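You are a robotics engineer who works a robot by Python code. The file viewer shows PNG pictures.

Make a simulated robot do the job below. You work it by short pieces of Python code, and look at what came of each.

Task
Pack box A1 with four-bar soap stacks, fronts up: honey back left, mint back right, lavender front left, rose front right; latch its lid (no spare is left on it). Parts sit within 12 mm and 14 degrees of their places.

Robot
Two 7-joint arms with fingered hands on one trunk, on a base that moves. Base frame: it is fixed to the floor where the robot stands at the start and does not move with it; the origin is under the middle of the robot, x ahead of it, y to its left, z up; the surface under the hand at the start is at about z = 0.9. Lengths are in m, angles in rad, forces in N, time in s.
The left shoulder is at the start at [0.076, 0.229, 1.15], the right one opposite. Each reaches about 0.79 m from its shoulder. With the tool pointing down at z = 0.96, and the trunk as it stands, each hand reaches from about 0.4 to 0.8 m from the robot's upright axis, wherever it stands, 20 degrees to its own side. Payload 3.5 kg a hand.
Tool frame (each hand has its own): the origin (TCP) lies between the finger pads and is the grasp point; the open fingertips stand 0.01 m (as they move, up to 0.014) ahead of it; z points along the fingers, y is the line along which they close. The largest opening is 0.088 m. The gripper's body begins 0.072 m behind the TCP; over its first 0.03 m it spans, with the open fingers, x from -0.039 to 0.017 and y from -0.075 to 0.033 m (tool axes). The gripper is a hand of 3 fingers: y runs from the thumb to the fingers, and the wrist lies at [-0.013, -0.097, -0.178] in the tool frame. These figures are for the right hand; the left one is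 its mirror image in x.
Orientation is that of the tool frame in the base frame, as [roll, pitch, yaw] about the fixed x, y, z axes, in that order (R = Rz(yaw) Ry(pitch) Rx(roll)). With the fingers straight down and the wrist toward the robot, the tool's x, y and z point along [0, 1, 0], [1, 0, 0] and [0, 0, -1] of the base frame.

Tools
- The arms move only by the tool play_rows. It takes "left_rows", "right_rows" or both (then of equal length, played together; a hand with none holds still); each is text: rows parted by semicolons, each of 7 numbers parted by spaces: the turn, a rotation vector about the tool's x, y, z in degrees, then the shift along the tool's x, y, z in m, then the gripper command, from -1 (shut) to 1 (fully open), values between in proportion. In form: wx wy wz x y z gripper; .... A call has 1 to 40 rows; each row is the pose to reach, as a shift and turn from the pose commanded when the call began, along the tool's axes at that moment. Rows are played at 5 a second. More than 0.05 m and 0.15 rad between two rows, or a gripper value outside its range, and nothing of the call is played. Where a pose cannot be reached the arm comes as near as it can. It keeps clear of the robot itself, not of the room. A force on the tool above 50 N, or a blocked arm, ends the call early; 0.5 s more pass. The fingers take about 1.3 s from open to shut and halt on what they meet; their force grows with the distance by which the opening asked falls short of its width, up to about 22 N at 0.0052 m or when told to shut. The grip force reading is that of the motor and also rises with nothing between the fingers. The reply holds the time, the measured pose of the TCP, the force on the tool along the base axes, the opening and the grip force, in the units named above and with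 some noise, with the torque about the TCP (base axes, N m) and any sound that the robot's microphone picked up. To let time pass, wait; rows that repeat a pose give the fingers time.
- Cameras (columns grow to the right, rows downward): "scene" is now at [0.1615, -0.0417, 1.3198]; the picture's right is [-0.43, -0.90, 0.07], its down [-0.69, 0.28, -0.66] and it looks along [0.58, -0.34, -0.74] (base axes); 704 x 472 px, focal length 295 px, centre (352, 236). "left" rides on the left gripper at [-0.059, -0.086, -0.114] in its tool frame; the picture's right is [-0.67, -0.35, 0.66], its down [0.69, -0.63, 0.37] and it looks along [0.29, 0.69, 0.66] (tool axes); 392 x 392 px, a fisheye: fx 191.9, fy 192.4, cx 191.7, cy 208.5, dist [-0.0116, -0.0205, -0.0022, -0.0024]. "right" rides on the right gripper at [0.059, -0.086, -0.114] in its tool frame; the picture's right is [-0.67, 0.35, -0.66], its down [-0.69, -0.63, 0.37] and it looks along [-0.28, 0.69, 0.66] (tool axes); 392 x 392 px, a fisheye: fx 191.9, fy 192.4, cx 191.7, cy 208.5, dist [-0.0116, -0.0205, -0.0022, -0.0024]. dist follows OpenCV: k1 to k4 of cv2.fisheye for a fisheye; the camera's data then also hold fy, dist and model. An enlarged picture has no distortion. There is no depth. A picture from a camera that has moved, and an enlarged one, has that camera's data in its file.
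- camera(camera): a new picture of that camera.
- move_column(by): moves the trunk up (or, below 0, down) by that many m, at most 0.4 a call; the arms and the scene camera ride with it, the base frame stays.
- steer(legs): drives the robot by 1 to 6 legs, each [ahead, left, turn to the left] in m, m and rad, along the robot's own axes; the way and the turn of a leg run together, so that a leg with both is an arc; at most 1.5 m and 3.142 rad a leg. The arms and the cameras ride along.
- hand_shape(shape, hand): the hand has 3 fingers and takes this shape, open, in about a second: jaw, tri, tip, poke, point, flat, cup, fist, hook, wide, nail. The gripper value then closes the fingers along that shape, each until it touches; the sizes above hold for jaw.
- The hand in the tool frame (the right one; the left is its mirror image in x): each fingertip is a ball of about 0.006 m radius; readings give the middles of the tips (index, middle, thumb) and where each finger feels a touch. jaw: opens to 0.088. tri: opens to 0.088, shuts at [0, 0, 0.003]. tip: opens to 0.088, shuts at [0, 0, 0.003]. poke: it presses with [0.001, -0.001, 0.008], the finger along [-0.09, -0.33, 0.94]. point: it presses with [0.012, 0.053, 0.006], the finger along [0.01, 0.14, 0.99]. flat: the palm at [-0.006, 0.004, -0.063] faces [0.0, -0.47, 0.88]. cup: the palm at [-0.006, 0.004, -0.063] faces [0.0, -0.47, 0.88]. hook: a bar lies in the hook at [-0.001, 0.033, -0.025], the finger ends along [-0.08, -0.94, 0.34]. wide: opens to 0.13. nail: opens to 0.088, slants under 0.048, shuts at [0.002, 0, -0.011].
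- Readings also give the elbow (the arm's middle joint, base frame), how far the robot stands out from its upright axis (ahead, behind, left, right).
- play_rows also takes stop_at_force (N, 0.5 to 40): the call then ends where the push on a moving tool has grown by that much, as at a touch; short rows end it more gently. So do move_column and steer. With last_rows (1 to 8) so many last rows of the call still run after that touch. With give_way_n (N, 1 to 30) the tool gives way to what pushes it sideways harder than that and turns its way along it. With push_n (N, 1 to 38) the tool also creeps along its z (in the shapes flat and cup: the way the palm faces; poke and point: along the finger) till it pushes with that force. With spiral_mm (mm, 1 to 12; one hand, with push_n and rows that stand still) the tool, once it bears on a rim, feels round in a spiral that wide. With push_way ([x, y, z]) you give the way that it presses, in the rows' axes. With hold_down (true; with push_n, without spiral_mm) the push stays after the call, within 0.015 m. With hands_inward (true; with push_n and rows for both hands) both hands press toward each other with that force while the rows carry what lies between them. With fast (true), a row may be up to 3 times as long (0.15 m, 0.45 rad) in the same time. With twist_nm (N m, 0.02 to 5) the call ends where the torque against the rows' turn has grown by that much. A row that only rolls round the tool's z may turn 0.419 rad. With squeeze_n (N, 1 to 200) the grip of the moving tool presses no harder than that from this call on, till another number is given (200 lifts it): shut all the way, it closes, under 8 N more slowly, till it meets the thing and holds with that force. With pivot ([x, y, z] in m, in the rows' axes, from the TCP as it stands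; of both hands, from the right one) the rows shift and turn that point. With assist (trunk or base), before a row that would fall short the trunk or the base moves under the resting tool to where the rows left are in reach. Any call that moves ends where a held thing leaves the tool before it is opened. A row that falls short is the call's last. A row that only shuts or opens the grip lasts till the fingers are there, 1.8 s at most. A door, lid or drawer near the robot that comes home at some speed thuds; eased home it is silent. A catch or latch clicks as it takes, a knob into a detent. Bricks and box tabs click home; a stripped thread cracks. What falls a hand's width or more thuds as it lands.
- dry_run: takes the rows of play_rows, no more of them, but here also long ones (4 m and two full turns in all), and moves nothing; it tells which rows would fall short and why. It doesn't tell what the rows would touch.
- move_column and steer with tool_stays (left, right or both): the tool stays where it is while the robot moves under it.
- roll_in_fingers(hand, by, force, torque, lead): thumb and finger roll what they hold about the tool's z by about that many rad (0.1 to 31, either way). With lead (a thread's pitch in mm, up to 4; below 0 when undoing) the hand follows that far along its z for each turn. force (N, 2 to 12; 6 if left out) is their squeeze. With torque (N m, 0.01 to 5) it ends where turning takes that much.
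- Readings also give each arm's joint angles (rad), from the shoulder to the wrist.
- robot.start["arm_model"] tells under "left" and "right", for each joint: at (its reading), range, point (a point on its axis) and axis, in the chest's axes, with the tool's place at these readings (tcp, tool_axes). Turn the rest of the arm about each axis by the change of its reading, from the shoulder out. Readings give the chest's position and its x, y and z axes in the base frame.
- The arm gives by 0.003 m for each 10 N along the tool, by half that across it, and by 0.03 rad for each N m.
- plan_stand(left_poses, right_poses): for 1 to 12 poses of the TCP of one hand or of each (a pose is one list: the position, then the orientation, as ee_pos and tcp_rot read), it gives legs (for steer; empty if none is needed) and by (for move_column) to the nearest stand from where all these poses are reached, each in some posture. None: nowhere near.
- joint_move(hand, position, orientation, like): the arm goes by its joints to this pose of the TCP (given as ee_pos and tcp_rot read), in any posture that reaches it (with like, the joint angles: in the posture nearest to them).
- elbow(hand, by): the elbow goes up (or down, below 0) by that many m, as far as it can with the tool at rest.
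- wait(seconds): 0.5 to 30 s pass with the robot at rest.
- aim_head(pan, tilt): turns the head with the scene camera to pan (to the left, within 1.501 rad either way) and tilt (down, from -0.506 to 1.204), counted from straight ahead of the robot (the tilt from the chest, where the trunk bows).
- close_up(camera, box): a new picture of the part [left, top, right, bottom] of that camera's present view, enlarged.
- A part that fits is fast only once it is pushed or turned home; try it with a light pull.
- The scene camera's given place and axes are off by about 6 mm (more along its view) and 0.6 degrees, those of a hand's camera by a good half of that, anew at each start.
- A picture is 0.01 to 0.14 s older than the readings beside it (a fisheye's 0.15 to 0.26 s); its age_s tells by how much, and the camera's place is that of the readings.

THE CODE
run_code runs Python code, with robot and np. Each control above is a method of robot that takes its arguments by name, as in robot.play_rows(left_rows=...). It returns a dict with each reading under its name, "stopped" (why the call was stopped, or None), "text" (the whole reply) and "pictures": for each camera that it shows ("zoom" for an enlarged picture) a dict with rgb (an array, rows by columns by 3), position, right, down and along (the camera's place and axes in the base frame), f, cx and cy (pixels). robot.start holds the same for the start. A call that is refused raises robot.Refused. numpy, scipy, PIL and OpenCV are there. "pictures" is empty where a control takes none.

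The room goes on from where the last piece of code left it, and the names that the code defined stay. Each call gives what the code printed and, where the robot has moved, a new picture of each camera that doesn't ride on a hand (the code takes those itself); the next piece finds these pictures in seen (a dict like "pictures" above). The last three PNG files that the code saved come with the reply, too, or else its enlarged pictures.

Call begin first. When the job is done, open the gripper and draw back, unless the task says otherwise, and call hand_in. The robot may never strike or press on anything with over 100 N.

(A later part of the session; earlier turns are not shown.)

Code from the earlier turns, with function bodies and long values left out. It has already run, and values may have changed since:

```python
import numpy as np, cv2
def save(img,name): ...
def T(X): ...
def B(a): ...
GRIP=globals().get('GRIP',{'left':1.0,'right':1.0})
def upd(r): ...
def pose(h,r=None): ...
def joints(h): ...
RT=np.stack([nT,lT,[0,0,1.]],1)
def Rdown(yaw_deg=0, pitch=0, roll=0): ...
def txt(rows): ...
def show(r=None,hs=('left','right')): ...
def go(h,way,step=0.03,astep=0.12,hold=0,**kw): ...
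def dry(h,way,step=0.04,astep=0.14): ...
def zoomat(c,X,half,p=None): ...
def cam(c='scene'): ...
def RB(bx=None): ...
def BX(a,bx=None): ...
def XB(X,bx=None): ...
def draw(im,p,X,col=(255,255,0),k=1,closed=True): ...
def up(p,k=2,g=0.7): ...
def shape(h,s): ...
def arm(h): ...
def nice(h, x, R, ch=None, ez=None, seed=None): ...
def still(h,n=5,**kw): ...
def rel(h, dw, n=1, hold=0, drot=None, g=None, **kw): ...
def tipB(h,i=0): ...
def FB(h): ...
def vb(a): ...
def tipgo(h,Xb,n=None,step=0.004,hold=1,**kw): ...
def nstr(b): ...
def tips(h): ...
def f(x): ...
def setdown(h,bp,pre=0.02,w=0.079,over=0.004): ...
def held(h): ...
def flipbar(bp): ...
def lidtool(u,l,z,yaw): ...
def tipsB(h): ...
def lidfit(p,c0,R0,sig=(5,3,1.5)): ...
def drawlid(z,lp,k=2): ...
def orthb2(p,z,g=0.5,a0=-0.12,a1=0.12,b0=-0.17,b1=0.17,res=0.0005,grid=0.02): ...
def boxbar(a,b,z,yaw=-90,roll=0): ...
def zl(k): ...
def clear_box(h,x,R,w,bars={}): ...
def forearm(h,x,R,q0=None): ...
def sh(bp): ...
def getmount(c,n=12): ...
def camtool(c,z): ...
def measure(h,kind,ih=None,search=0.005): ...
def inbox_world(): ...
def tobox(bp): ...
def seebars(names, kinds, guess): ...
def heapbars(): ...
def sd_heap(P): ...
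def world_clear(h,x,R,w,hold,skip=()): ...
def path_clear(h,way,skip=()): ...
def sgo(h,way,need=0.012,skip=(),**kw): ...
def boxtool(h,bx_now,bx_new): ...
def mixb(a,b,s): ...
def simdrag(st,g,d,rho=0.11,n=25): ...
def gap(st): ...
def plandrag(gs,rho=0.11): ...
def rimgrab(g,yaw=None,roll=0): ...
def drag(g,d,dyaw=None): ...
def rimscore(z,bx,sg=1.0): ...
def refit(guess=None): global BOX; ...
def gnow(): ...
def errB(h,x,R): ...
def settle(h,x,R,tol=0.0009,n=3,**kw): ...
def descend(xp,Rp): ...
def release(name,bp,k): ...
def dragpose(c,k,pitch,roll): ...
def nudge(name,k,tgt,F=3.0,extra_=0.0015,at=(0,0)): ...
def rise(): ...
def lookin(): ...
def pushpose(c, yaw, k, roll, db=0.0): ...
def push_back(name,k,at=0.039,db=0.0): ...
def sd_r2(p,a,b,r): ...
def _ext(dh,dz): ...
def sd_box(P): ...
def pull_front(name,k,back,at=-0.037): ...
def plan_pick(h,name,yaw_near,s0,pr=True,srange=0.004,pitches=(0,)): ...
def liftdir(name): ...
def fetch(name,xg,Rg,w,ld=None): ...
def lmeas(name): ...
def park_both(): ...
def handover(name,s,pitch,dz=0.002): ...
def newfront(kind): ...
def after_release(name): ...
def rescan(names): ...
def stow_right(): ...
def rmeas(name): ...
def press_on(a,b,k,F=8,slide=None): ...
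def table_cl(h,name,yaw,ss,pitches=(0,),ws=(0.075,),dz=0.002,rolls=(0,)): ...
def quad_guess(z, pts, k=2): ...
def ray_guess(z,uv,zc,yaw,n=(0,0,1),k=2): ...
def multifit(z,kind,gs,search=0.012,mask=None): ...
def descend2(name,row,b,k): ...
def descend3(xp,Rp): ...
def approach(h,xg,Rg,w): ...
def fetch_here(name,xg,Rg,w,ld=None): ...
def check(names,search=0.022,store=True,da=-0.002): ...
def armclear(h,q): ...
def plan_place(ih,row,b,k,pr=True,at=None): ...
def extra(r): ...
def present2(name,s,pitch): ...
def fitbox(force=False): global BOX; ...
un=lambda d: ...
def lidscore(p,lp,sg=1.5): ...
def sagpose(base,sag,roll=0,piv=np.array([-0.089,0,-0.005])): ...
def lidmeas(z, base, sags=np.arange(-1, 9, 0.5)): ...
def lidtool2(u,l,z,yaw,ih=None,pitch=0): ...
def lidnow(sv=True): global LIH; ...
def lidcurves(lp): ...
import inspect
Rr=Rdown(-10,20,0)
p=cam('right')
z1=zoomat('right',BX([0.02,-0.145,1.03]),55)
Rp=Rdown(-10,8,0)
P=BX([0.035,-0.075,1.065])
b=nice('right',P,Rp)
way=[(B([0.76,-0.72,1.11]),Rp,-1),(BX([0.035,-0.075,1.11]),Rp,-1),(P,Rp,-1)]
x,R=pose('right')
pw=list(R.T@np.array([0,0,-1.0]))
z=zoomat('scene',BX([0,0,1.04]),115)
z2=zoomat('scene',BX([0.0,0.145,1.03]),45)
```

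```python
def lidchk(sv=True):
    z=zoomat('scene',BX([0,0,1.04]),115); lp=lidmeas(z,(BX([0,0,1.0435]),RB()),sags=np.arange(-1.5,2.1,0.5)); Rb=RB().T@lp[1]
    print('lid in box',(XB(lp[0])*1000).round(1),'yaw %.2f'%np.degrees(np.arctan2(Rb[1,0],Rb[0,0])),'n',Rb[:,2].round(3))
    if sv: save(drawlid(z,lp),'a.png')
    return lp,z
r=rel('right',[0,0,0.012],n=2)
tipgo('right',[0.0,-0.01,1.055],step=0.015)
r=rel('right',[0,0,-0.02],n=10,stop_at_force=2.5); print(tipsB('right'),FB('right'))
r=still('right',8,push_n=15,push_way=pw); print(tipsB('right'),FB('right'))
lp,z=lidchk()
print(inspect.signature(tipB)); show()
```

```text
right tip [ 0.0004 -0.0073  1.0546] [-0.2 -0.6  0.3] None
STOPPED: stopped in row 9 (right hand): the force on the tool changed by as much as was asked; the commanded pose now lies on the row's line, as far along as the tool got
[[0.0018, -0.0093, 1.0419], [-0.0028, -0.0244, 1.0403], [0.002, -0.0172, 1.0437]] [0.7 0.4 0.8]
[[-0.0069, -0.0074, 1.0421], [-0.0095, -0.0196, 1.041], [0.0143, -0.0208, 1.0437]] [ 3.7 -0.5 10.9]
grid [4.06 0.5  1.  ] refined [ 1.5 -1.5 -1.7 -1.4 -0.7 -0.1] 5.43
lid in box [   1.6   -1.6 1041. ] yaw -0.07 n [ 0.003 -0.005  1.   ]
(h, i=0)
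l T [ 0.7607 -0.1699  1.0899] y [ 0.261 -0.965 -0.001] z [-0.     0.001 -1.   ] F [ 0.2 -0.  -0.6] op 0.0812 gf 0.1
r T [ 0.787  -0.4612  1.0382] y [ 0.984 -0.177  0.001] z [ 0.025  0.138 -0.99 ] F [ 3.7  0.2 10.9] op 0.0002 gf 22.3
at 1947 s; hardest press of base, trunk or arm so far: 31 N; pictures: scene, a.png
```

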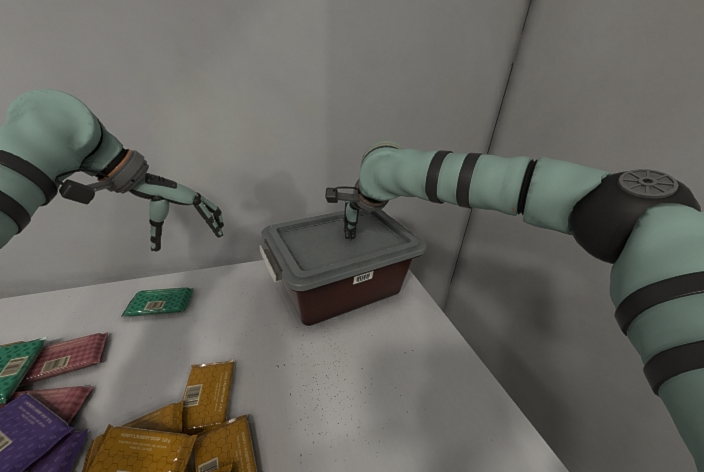

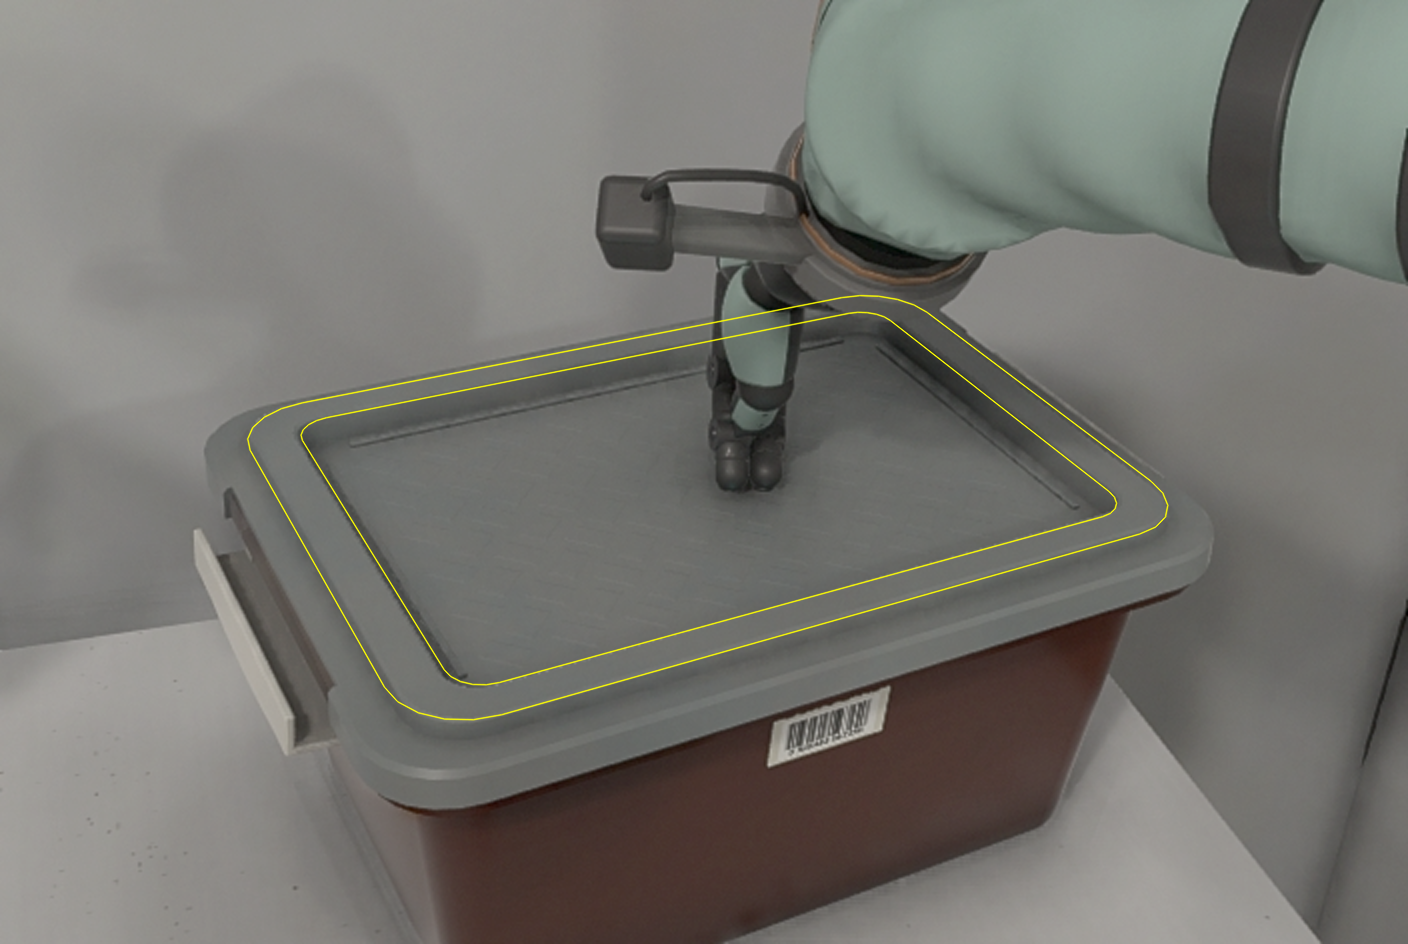

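```python
r=rel('right',[0,0,0.045],n=5)
shape('right','poke'); r=rel('left',[0,0,0.02],n=2); shape('left','poke'); show()
print(tips('left'),tips('right'))
print(Rdown(-25,-40,0).T@RT, )
for yaw in (-40,-25,-10):
    for pit in (-30,-45,-55):
        for rl in (0,15):
            Rr=Rdown(yaw,pit,rl); fd=RB().T@Rr@np.array([0.09,-0.33,0.94]); b=nice('left',BX([0,0.166,1.003]),Rr)
            print(yaw,pit,rl,'finger',fd.round(2),'tilt %.0f'%np.degrees(np.arctan2(-fd[1],-fd[2])),nstr(b) if b is not None else None)
```

```text
l T [ 0.7634 -0.1711  1.1079] y [ 0.261 -0.965 -0.001] z [-0.     0.001 -1.   ] F [ 0.7 -0.  -0.4] op 0.0005 gf 0.1
r T [ 0.7859 -0.4609  1.077 ] y [ 0.984 -0.177  0.001] z [ 0.025  0.138 -0.99 ] F [ 1.2 -0.6  0.6] op 0.0002 gf 0.1
left tips [[-1.3, 5.9, 4.0], [7.2, -3.6, -37.9], [-8.7, 1.3, -31.8]] touch [] op 0.0005 gf 0.1
right tips [[3.9, -13.6, -2.8], [-9.5, -4.4, -33.8], [6.5, 15.9, -39.0]] touch [] op 0.0002 gf 0.1
None None
[[ 0.3237  0.6943 -0.6428]
 [ 0.9063 -0.4226  0.    ]
 [-0.2717 -0.5826 -0.766 ]]
-40 -30 0 finger [-0.51  0.   -0.86] tilt -0 [ 1.58  0.35 -0.82  0.62  2.1  -1.35  0.28] elbow [ 0.48 -0.03  1.12] mg 0.75
-40 -30 15 finger [-0.62  0.22 -0.76] tilt -16 None
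-40 -45 0 finger [-0.67 -0.13 -0.73] tilt 10 None
-40 -45 15 finger [-0.76  0.1  -0.65] tilt -9 None
-40 -55 0 finger [-0.76 -0.21 -0.61] tilt 19 None
-40 -55 15 finger [-0.84  0.03 -0.55] tilt -3 None
-25 -30 0 finger [-0.5  -0.13 -0.86] tilt 9 [ 1.52  0.5  -0.97  0.99  1.86 -1.11  0.72] elbow [0.48 0.02 1.12] mg 0.90
-25 -30 15 finger [-0.65  0.05 -0.76] tilt -4 None
-25 -45 0 finger [-0.62 -0.3  -0.73] tilt 23 [ 1.43  0.47 -0.82  0.91  2.03 -1.09  0.58] elbow [0.47 0.02 1.09] mg 0.83
-25 -45 15 finger [-0.76 -0.1  -0.65] tilt 9 None
-25 -55 0 finger [-0.68 -0.4  -0.61] tilt 33 [ 1.37  0.43 -0.72  0.84  2.15 -1.11  0.5 ] elbow [0.47 0.02 1.07] mg 0.72
-25 -55 15 finger [-0.82 -0.19 -0.55] tilt 19 None
-10 -30 0 finger [-0.44 -0.26 -0.86] tilt 17 [ 1.53  0.57 -1.07  1.2   1.56 -1.04  1.23] elbow [0.48 0.04 1.12] mg 0.97
-10 -30 15 finger [-0.64 -0.12 -0.76] tilt 9 [ 1.62  0.41 -1.01  0.78  1.97 -1.32  0.91] elbow [ 0.48 -0.02  1.14] mg 0.82
-10 -45 0 finger [-0.52 -0.45 -0.73] tilt 32 [ 1.41  0.6  -0.97  1.21  1.65 -0.85  1.1 ] elbow [0.47 0.06 1.09] mg 1.00
-10 -45 15 finger [-0.71 -0.29 -0.65] tilt 24 [ 1.5   0.44 -0.88  0.8   2.08 -1.21  0.78] elbow [0.48 0.   1.11] mg 0.78
-10 -55 0 finger [-0.56 -0.56 -0.61] tilt 43 [ 1.32  0.59 -0.89  1.2   1.75 -0.75  0.98] elbow [0.46 0.06 1.07] mg 0.99
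-10 -55 15 finger [-0.74 -0.39 -0.55] tilt 36 [ 1.43  0.43 -0.78  0.78  2.17 -1.18  0.67] elbow [0.47 0.01 1.08] mg 0.69
at 1953 s; hardest press of base, trunk or arm so far: 31 N; pictures: scene
```

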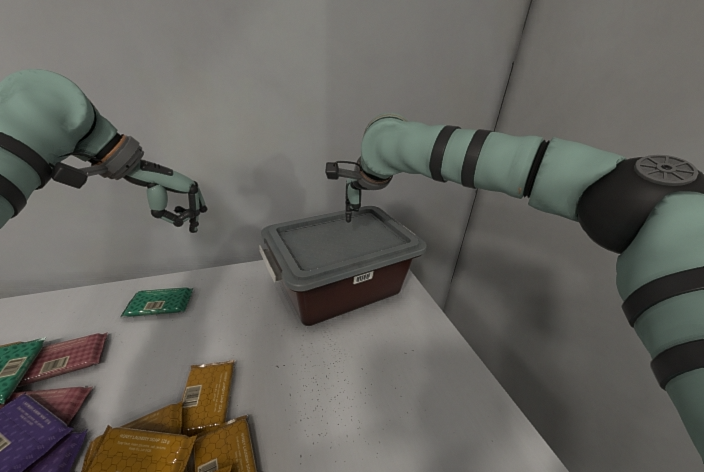

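```python
shape('right','jaw'); tips('right'); shape('right','poke'); tips('right')
for yaw in (-25,-10,5):
    for pit in (-35,-50):
        for rl in (-15,-30):
            Rr=Rdown(yaw,pit,rl); fd=RB().T@Rr@np.array([0.09,-0.33,0.94]); P=BX([0,0.166,1.003]); b=nice('left',P,Rr)
            print(yaw,pit,rl,'finger',fd.round(2),'tilt %.0f'%np.degrees(np.arctan2(-fd[1],-fd[2])),nstr(b) if b is not None else None,'wrist',T(P+Rr@np.array([0.013,-0.097,-0.178])).round(2),'cam',XB(P+Rr@np.array([-0.059,-0.086,-0.114])).round(2))
```

```text
right tips [[3.4, 44.4, 3.6], [-9.8, 46.0, 4.3], [-3.6, -39.7, 3.2]] touch [] op 0.0794 gf 0.0
right tips [[0.0, 3.0, 3.5], [-7.4, -2.8, -37.6], [10.5, 1.4, -30.9]] touch [] op 0.0001 gf 0.0
-25 -35 -15 finger [-0.35 -0.36 -0.87] tilt 23 [ 1.38  0.61 -0.96  1.29  1.46 -0.77  0.97] elbow [0.47 0.06 1.08] mg 1.01 wrist [ 0.67 -0.14  1.12] cam [-0.09  0.23  1.11]
-25 -35 -30 finger [-0.13 -0.51 -0.85] tilt 31 [ 1.16  0.54 -0.75  1.48  0.84 -0.76  1.28] elbow [0.44 0.06 1.02] mg 0.94 wrist [ 0.63 -0.15  1.08] cam [-0.12  0.23  1.08]
-25 -50 -15 finger [-0.47 -0.53 -0.71] tilt 37 [ 1.29  0.59 -0.87  1.24  1.68 -0.67  0.81] elbow [0.46 0.07 1.06] mg 0.99 wrist [ 0.68 -0.12  1.09] cam [-0.08  0.25  1.1 ]
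-25 -50 -30 finger [-0.25 -0.67 -0.7 ] tilt 44 [ 1.08  0.5  -0.66  1.45  0.95 -0.64  1.24] elbow [0.43 0.06 1.  ] mg 0.90 wrist [ 0.63 -0.13  1.06] cam [-0.1   0.25  1.08]
-10 -35 -15 finger [-0.24 -0.44 -0.87] tilt 27 [ 1.33  0.58 -0.91  1.45  1.01 -0.98  1.56] elbow [0.46 0.06 1.07] mg 0.98 wrist [ 0.63 -0.17  1.12] cam [-0.11  0.21  1.11]
-10 -35 -30 finger [ 0.01 -0.52 -0.85] tilt 31 [ 1.15  0.48 -0.8   1.58  0.51 -1.06  1.79] elbow [0.44 0.05 1.01] mg 0.89 wrist [ 0.6  -0.18  1.08] cam [-0.13  0.2   1.08]
-10 -50 -15 finger [-0.31 -0.63 -0.71] tilt 42 [ 1.19  0.55 -0.77  1.44  1.01 -0.8   1.5 ] elbow [0.45 0.07 1.03] mg 0.95 wrist [ 0.64 -0.14  1.09] cam [-0.1   0.23  1.1 ]
-10 -50 -30 finger [-0.06 -0.71 -0.7 ] tilt 46 [ 1.12  0.53 -0.82  1.58  0.43 -0.86  2.  ] elbow [0.44 0.06 1.01] mg 0.93 wrist [ 0.6  -0.17  1.06] cam [-0.12  0.22  1.08]
5 -35 -15 finger [-0.12 -0.49 -0.87] tilt 29 [ 1.34  0.52 -0.93  1.52  0.82 -1.27  2.01] elbow [0.46 0.04 1.06] mg 0.92 wrist [ 0.61 -0.2   1.12] cam [-0.11  0.18  1.11]
5 -35 -30 finger [ 0.14 -0.5  -0.85] tilt 30 [ 1.26  0.45 -0.95  1.58  0.45 -1.41  2.24] elbow [0.46 0.03 1.03] mg 0.76 wrist [ 0.57 -0.23  1.08] cam [-0.13  0.16  1.08]
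5 -50 -15 finger [-0.14 -0.69 -0.71] tilt 44 [ 1.14  0.47 -0.74  1.56  0.65 -1.09  1.98] elbow [0.44 0.05 1.01] mg 0.87 wrist [ 0.6  -0.18  1.09] cam [-0.11  0.21  1.1 ]
5 -50 -30 finger [ 0.12 -0.71 -0.7 ] tilt 45 [ 1.1   0.4  -0.8   1.61  0.27 -1.24  2.29] elbow [0.43 0.03 0.99] mg 0.71 wrist [ 0.57 -0.21  1.06] cam [-0.13  0.18  1.08]
at 1956 s; hardest press of base, trunk or arm so far: 31 N; pictures: scene
```

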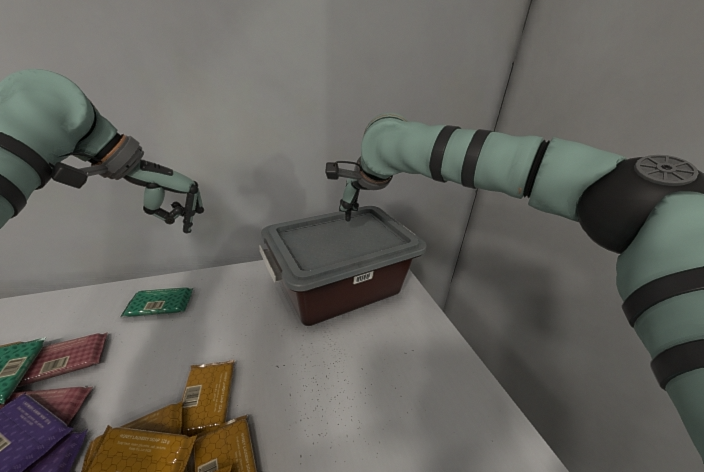

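```python
RL=Rdown(-10,-54,-4)
fd=RB().T@RL@np.array([0.09,-0.33,0.94]); print(fd.round(2))
P=BX([0,0.19,1.022]); b=nice('left',P,RL); print(nstr(b), armclear('left',b[1]))
b=nice('left',BX([0,0.166,1.003]),RL); print(nstr(b), armclear('left',b[1]))
way=[(BX([0,0.22,1.08]),RL,None),(P,RL,None)]
print(dry('left',way)); print(path_clear('left',way))
# right: hold the lid
tipgo('right',[0.0,0.03,1.06],step=0.02)
r=rel('right',[0,0,-0.026],n=13,stop_at_force=2.5); print(tipsB('right'),FB('right'))
x,R=pose('right'); pw=list(R.T@np.array([0,0,-1.0]))
r=still('right',8,push_n=10,push_way=pw,hold_down=True); print(tipsB('right'),FB('right'))
```

```text
[-0.5  -0.59 -0.64]
[ 1.31  0.69 -0.89  1.34  1.62 -0.73  1.14] elbow [0.45 0.09 1.08] mg 1.09 (0.241, 0.045, array([0.45, 0.09, 1.08]))
[ 1.31  0.61 -0.92  1.28  1.56 -0.69  1.13] elbow [0.46 0.07 1.07] mg 1.01 (0.262, 0.036, array([0.46, 0.07, 1.07]))
every row is in reach
left fingertips at the last pose, as now bent (base frame): [[0.588, -0.534, 1.023], [0.603, -0.497, 1.039], [0.598, -0.507, 1.047]]
(-0.0031582397600113526, 'box', 'ftip')
right tip [-0.0034  0.0329  1.0606] [ 0.2 -0.4 -1. ] None
STOPPED: stopped in row 13 (right hand): the force on the tool changed by as much as was asked; the commanded pose now lies on the row's line, as far along as the tool got
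[[-0.0006, 0.031, 1.0412], [-0.0085, 0.0185, 1.0806], [-0.0051, 0.0302, 1.0775]] [ 1.2 -0.2  1. ]
[[-0.0037, 0.0324, 1.0405], [-0.0088, 0.0187, 1.0788], [-0.0043, 0.0302, 1.0755]] [ 1.8 -1.1  8.7]
at 1962 s; hardest press of base, trunk or arm so far: 31 N; pictures: scene
```

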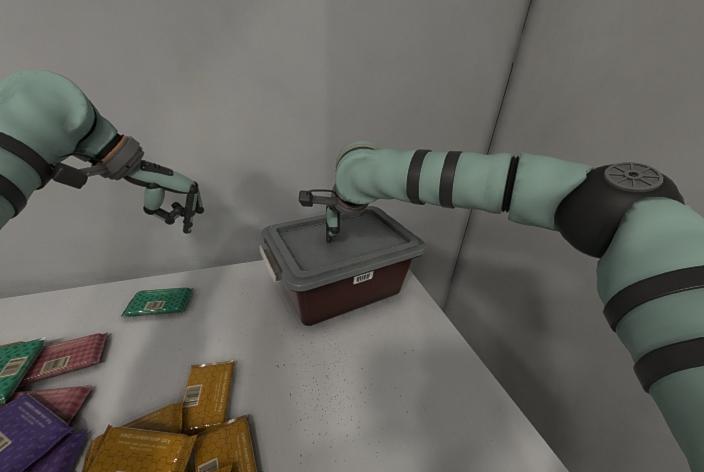

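```python
go('left',[(BX([0,0.23,1.08]),RL,None)]); arm('left'); print(armclear('left',joints('left')))
el=T(np.array(upd.__globals__.get('LAST',{}).get('left_elbow',[0,0,0]))) if False else None
c=armclear('left',joints('left'))
if c[1]>0.07:
    go('left',[(BX([0,0.195,1.022]),RL,None)]); arm('left'); print(armclear('left',joints('left')))
print(tipsB('left'),FB('left'),FB('right'))
z2=zoomat('scene',BX([0.0,0.16,1.03]),55); save(up(z2,2),'a.png'); save(up(cam('left'),2),'b.png')
```

```text
left q [ 1.27  0.74 -0.67  1.41  1.68 -0.97  1.17] elbow [0.444 0.109 1.078] wrist [ 0.658 -0.056  1.168]
(0.223, 0.046, array([0.44, 0.11, 1.08]))
[[0.0013, 0.2264, 1.0779], [0.0074, 0.2661, 1.0935], [0.0044, 0.2556, 1.1017]] [-0.2 -0.8 -0.9] [-2.9  0.9 10.3]
at 1966 s; hardest press of base, trunk or arm so far: 31 N; pictures: scene, a.png, b.png
```

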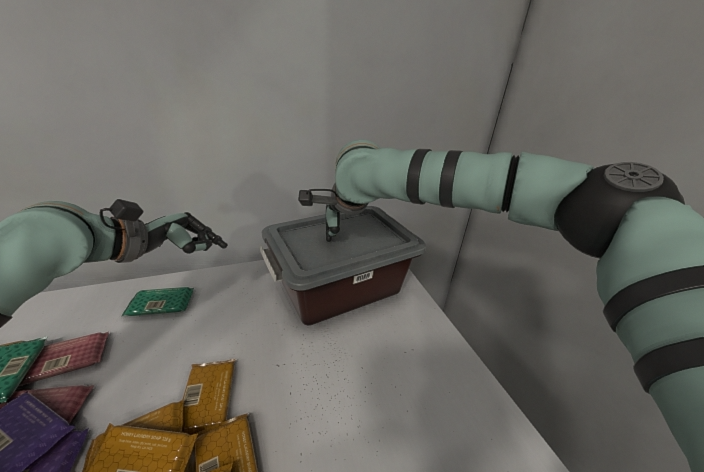

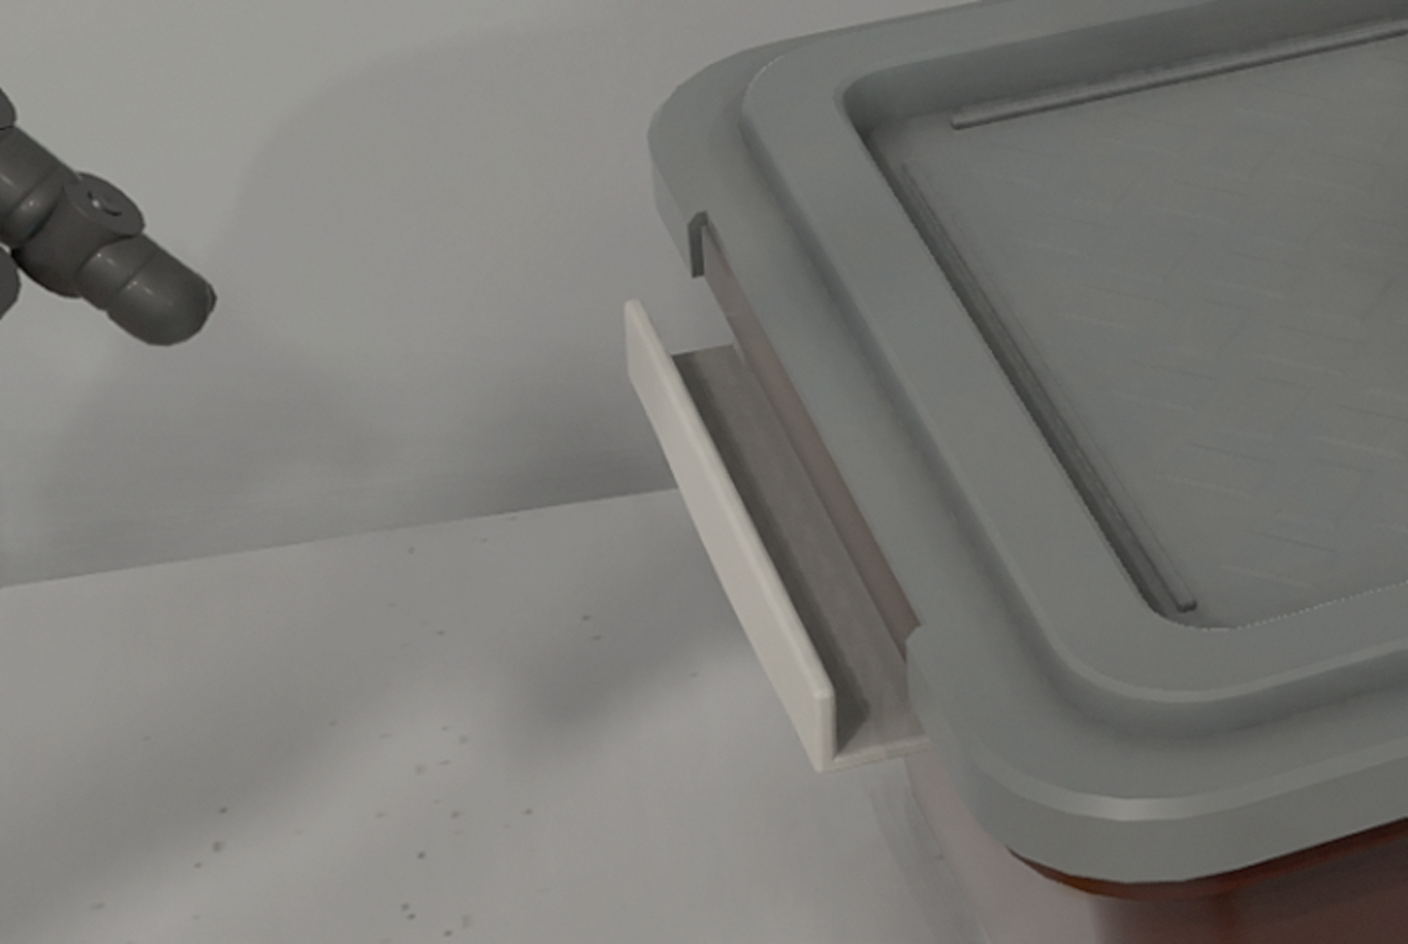

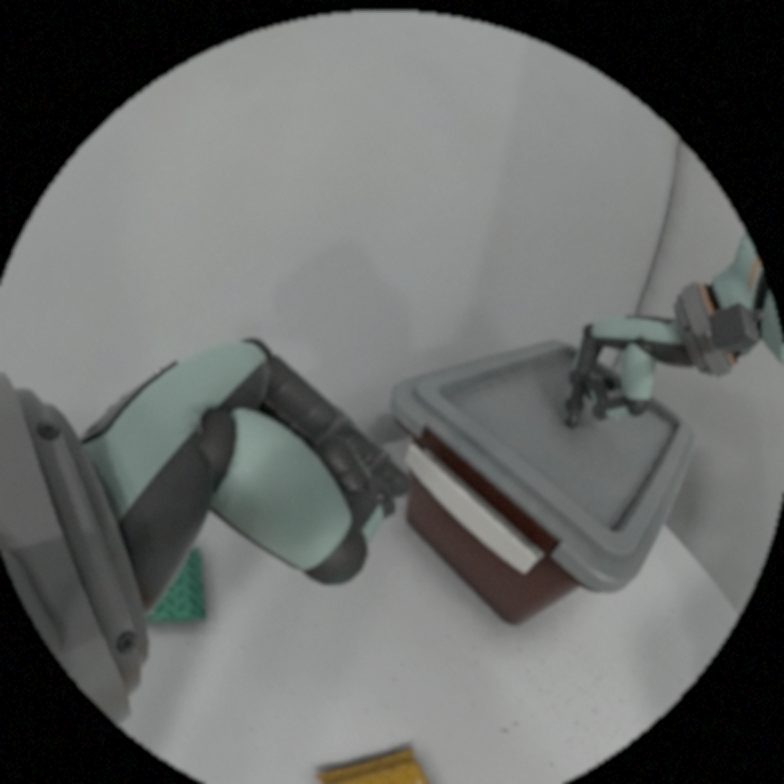

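```python
r=upd(robot.elbow(hand='left',by=0.08)); extra(r); arm('left'); print(armclear('left',joints('left')))
go('left',[(BX([0,0.205,1.05]),RL,None)]); arm('left'); c=armclear('left',joints('left')); print(c)
if c[1]>0.06:
    go('left',[(BX([0,0.19,1.022]),RL,None)]); arm('left'); print(armclear('left',joints('left')))
print(tipsB('left'),FB('left'),FB('right'))
z2=zoomat('scene',BX([0.0,0.16,1.03]),55); save(up(z2,2),'a.png'); save(up(cam('left'),2),'b.png')
```

```text
left q [ 1.55  0.93 -1.2   1.42  1.95 -0.57  1.04] elbow [0.44  0.128 1.16 ] wrist [ 0.66  -0.056  1.169]
(0.223, 0.129, array([0.44, 0.13, 1.16]))
left q [ 1.55  0.86 -1.25  1.39  1.87 -0.53  1.09] elbow [0.449 0.113 1.152] wrist [ 0.661 -0.083  1.147]
(0.238, 0.12, array([0.45, 0.11, 1.15]))
left q [ 1.5   0.79 -1.25  1.35  1.81 -0.47  1.06] elbow [0.456 0.097 1.131] wrist [ 0.665 -0.094  1.113]
(0.242, 0.093, array([0.46, 0.1 , 1.13]))
[[-0.0006, 0.1874, 1.0214], [0.0056, 0.227, 1.0374], [0.0026, 0.2164, 1.0454]] [-0.4 -0.1  0.9] [-1.   1.1 11.4]
at 1971 s; hardest press of base, trunk or arm so far: 31 N; pictures: scene, a.png, b.png
```

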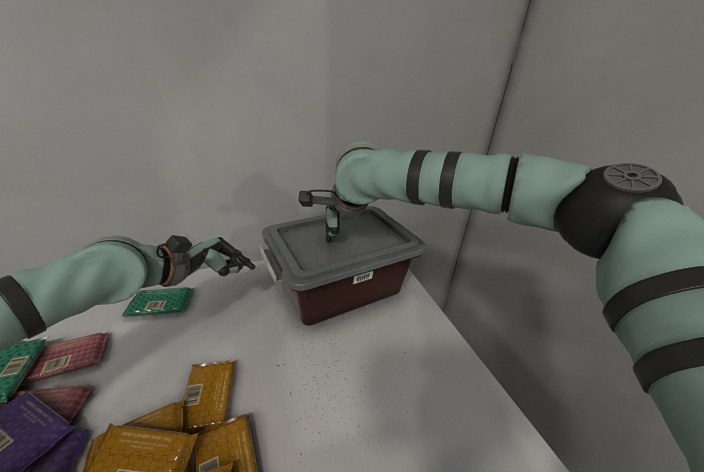

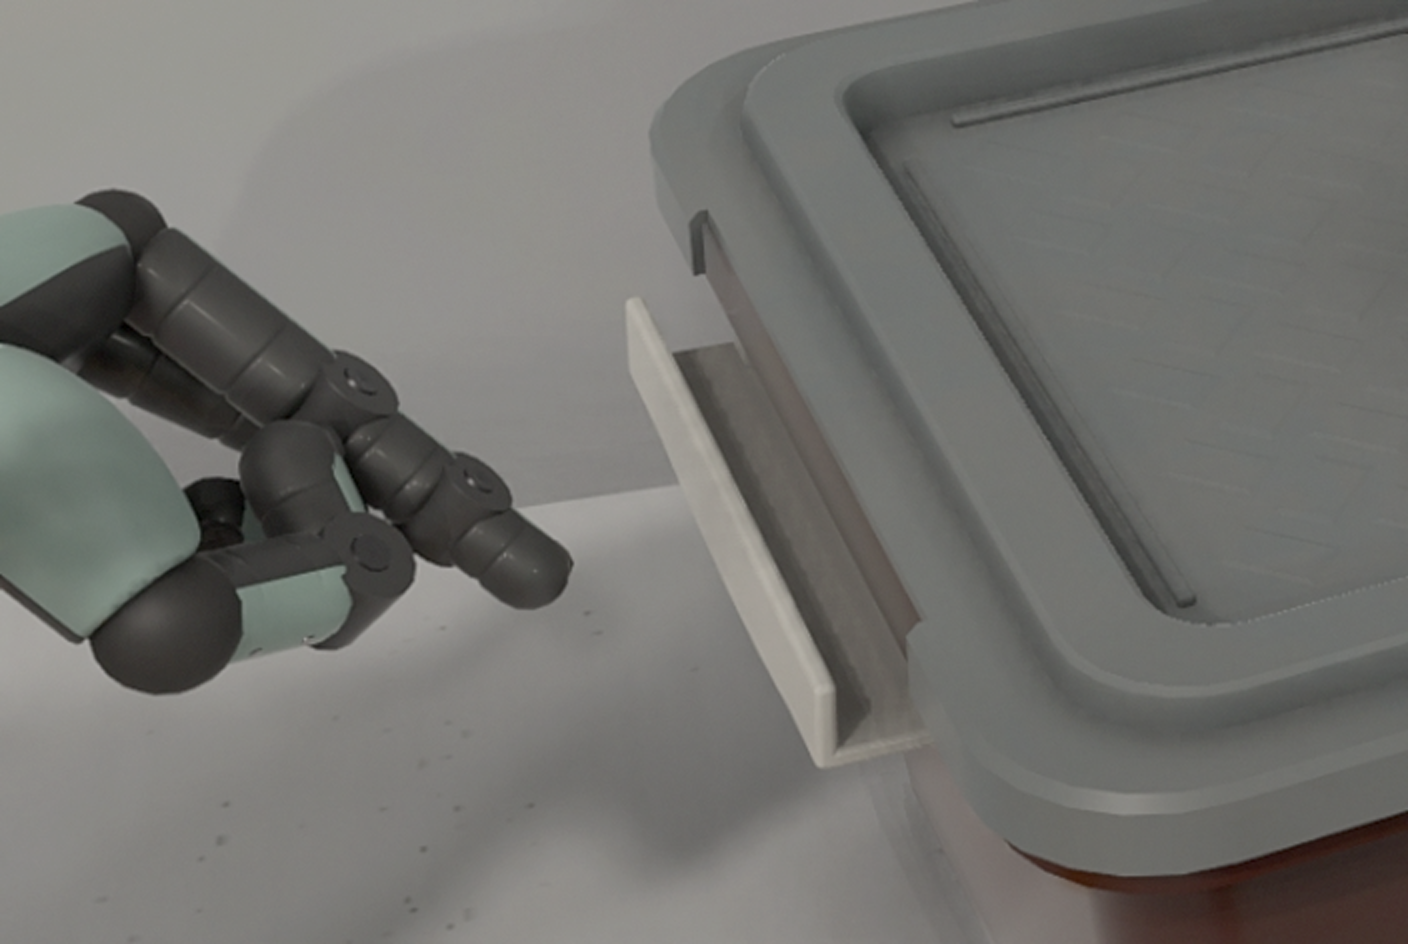

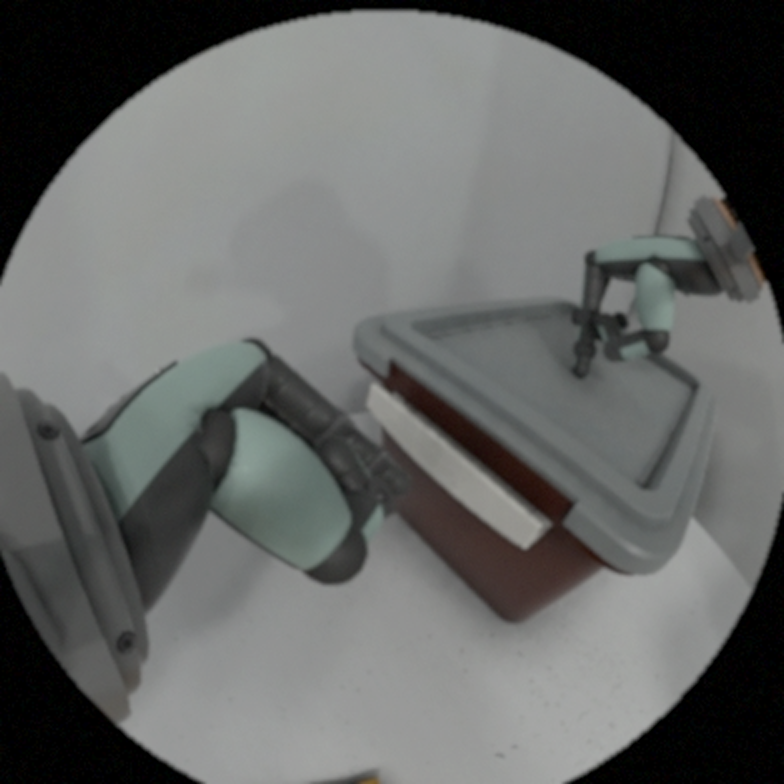

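```python
def latchdraw(im,z,s=1,k=2):
    draw(im,z,BX(np.array([[-0.054,s*0.162,1.030],[0.054,s*0.162,1.030],[0.054,s*0.162,1.0165],[-0.054,s*0.162,1.0165]])),(255,255,0),k=k)
    draw(im,z,BX(np.array([[-0.03,s*0.162,1.009],[0.03,s*0.162,1.009]])),(255,0,0),k=k)
    draw(im,z,BX(np.array([[-0.06,s*0.1425,1.0235],[0.06,s*0.1425,1.0235]])),(0,255,255),k=k)
    return im
z2=zoomat('scene',BX([0.0,0.16,1.025]),42); save(latchdraw(up(z2,2),z2),'a.png')
z3=zoomat('left',BX([0.0,0.16,1.02]),62); save(latchdraw(up(z3,3),z3,k=3),'b.png')
```

```text
at 1971 s; hardest press of base, trunk or arm so far: 31 N; pictures: a.png, b.png
```

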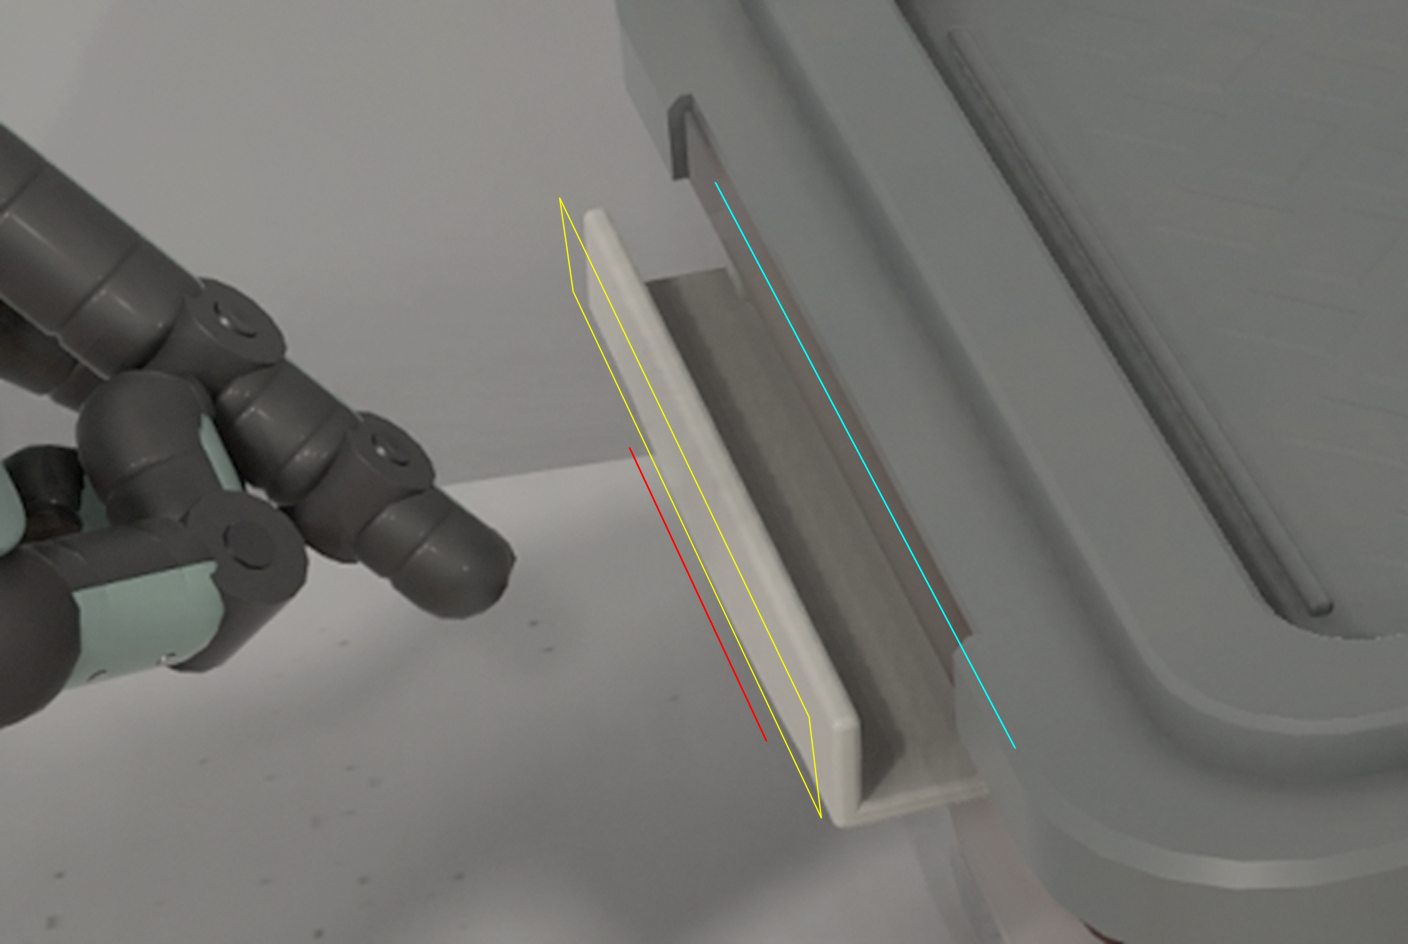

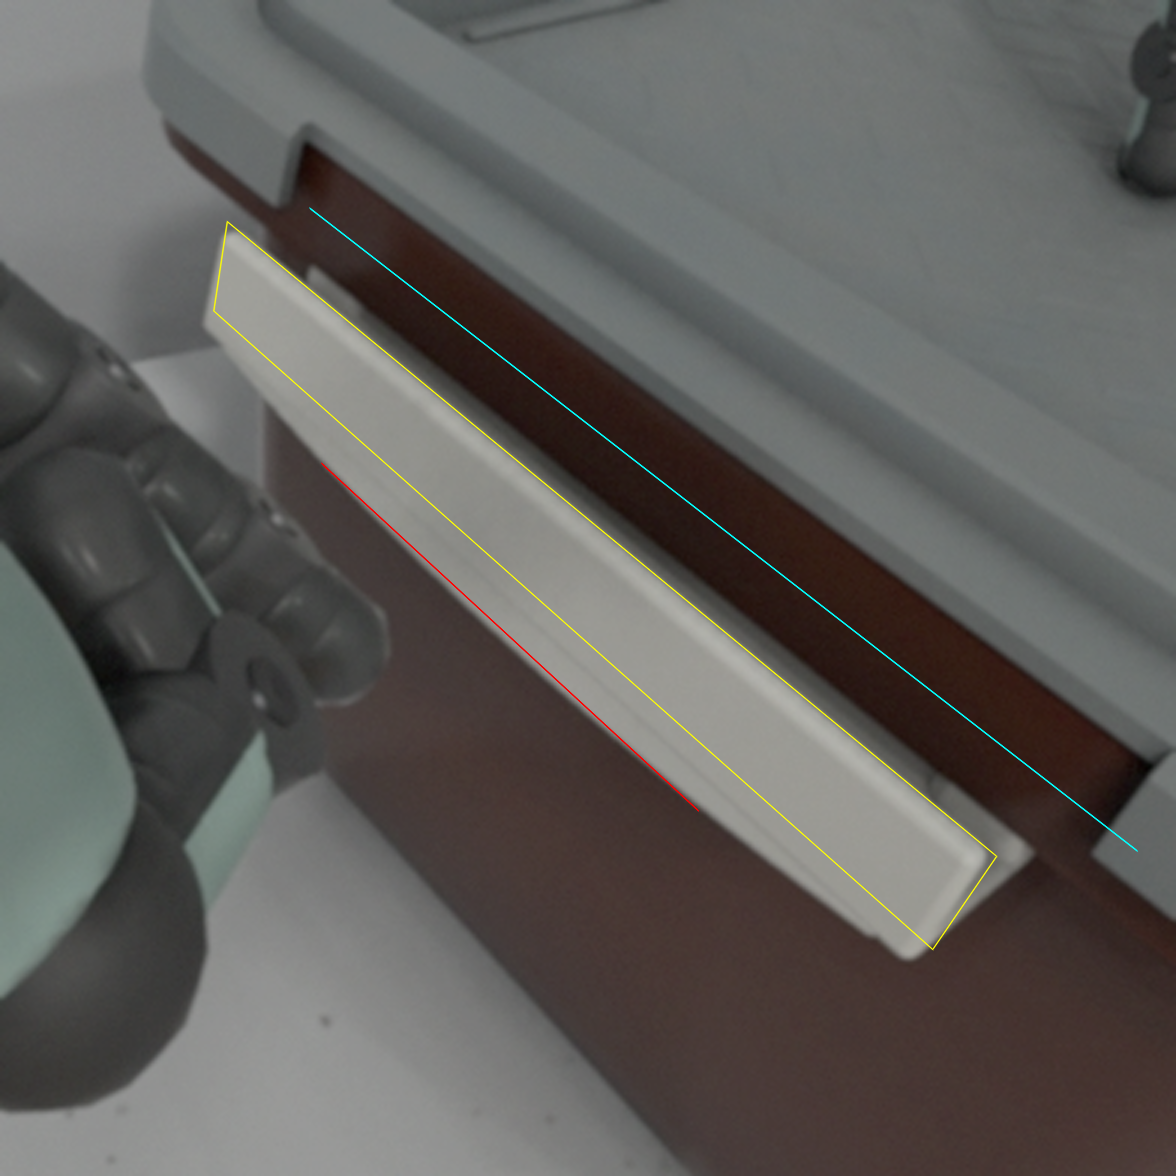

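```python
tipgo('left',[0,0.176,1.020],step=0.006)
tipgo('left',[0,0.163,1.020],step=0.001,hold=0,stop_at_force=1.8); 
r=still('left',3); bc_=tipB('left'); print('touch',bc_,FB('left'),r.get('left_touch'))
z2=zoomat('scene',BX([0.0,0.16,1.025]),42); save(latchdraw(up(z2,2),z2),'a.png')
```

```text
left tip [0.0012 0.1743 1.0201] [-0.7 -0.2  0.1] None
STOPPED: stopped in row 11 (left hand): the force on the tool changed by as much as was asked; the commanded pose now lies on the row's line, as far along as the tool got
left tip [-0.0011  0.1668  1.0214] [1.2 1.2 0. ] [[-0.0035, 0.0036, 0.0098], None, None]
touch [-0.0026  0.1674  1.0195] [-0.2  0.1  0.1] None
at 1976 s; hardest press of base, trunk or arm so far: 31 N; pictures: scene, a.png
```

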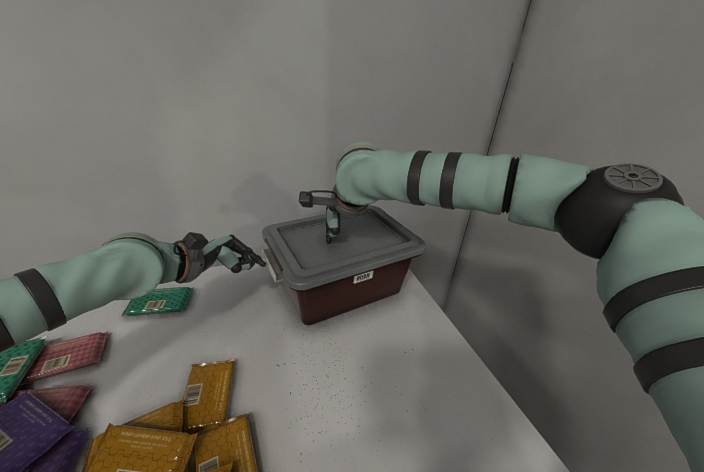

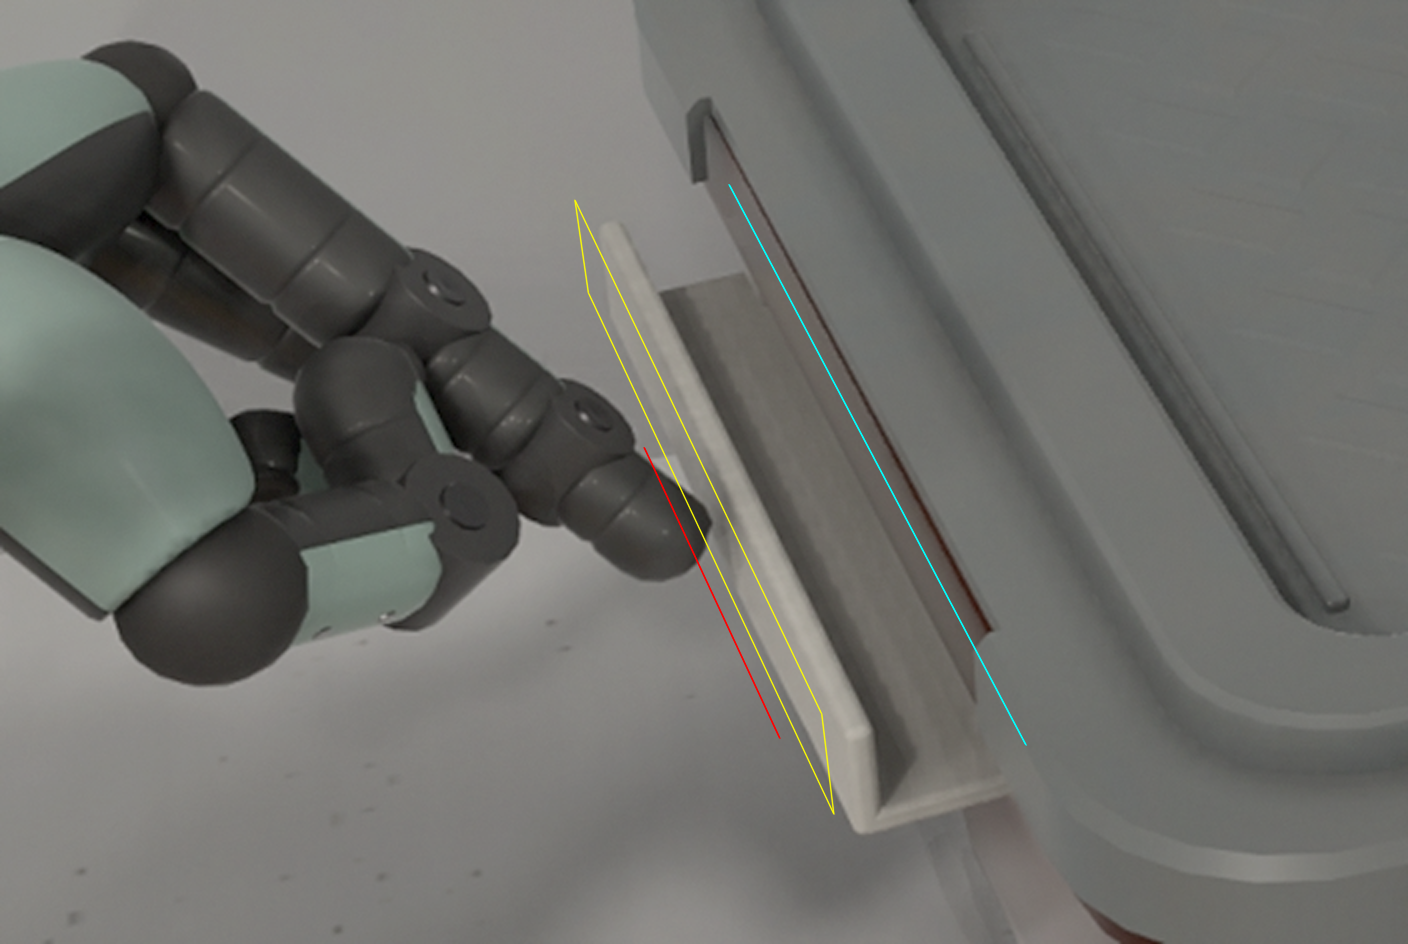

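```python
def tippath(h,pts,step=0.0015,hold=1,**kw):
    x,R=pose(h); t0=tipB(h); rows=[]; prev=t0
    for p in pts:
        p=np.array(p,float); n=max(1,int(np.ceil(np.linalg.norm(p-prev)/step)))
        for i in range(1,n+1): rows.append(np.r_[0,0,0,R.T@vb(prev+(p-prev)*i/n-t0),GRIP[h]])
        prev=p
    rows+=[rows[-1]]*hold
    r=upd(robot.play_rows(**{h+'_rows':txt(rows)},**kw)); extra(r); print(h,'tip',tipB(h),FB(h),r.get(h+'_touch')); return r
tippath('left',[[0,0.172,1.019],[0,0.171,1.001]],step=0.004)
tippath('left',[[0,0.1615,1.001]],step=0.001,hold=0,stop_at_force=1.8)
z2=zoomat('scene',BX([0.0,0.16,1.025]),42); save(latchdraw(up(z2,2),z2),'a.png')
z3=zoomat('left',BX([0.0,0.16,1.02]),62); save(latchdraw(up(z3,3),z3,k=3),'b.png')
```

```text
left tip [0.0014 0.1717 1.0018] [0.2 1.2 0.5] None
left tip [0.0002 0.1611 0.9992] [-0.2  1.2 -1.1] [[-0.0068, 0.003, 0.0001], None, None]
at 1981 s; hardest press of base, trunk or arm so far: 31 N; pictures: scene, a.png, b.png
```

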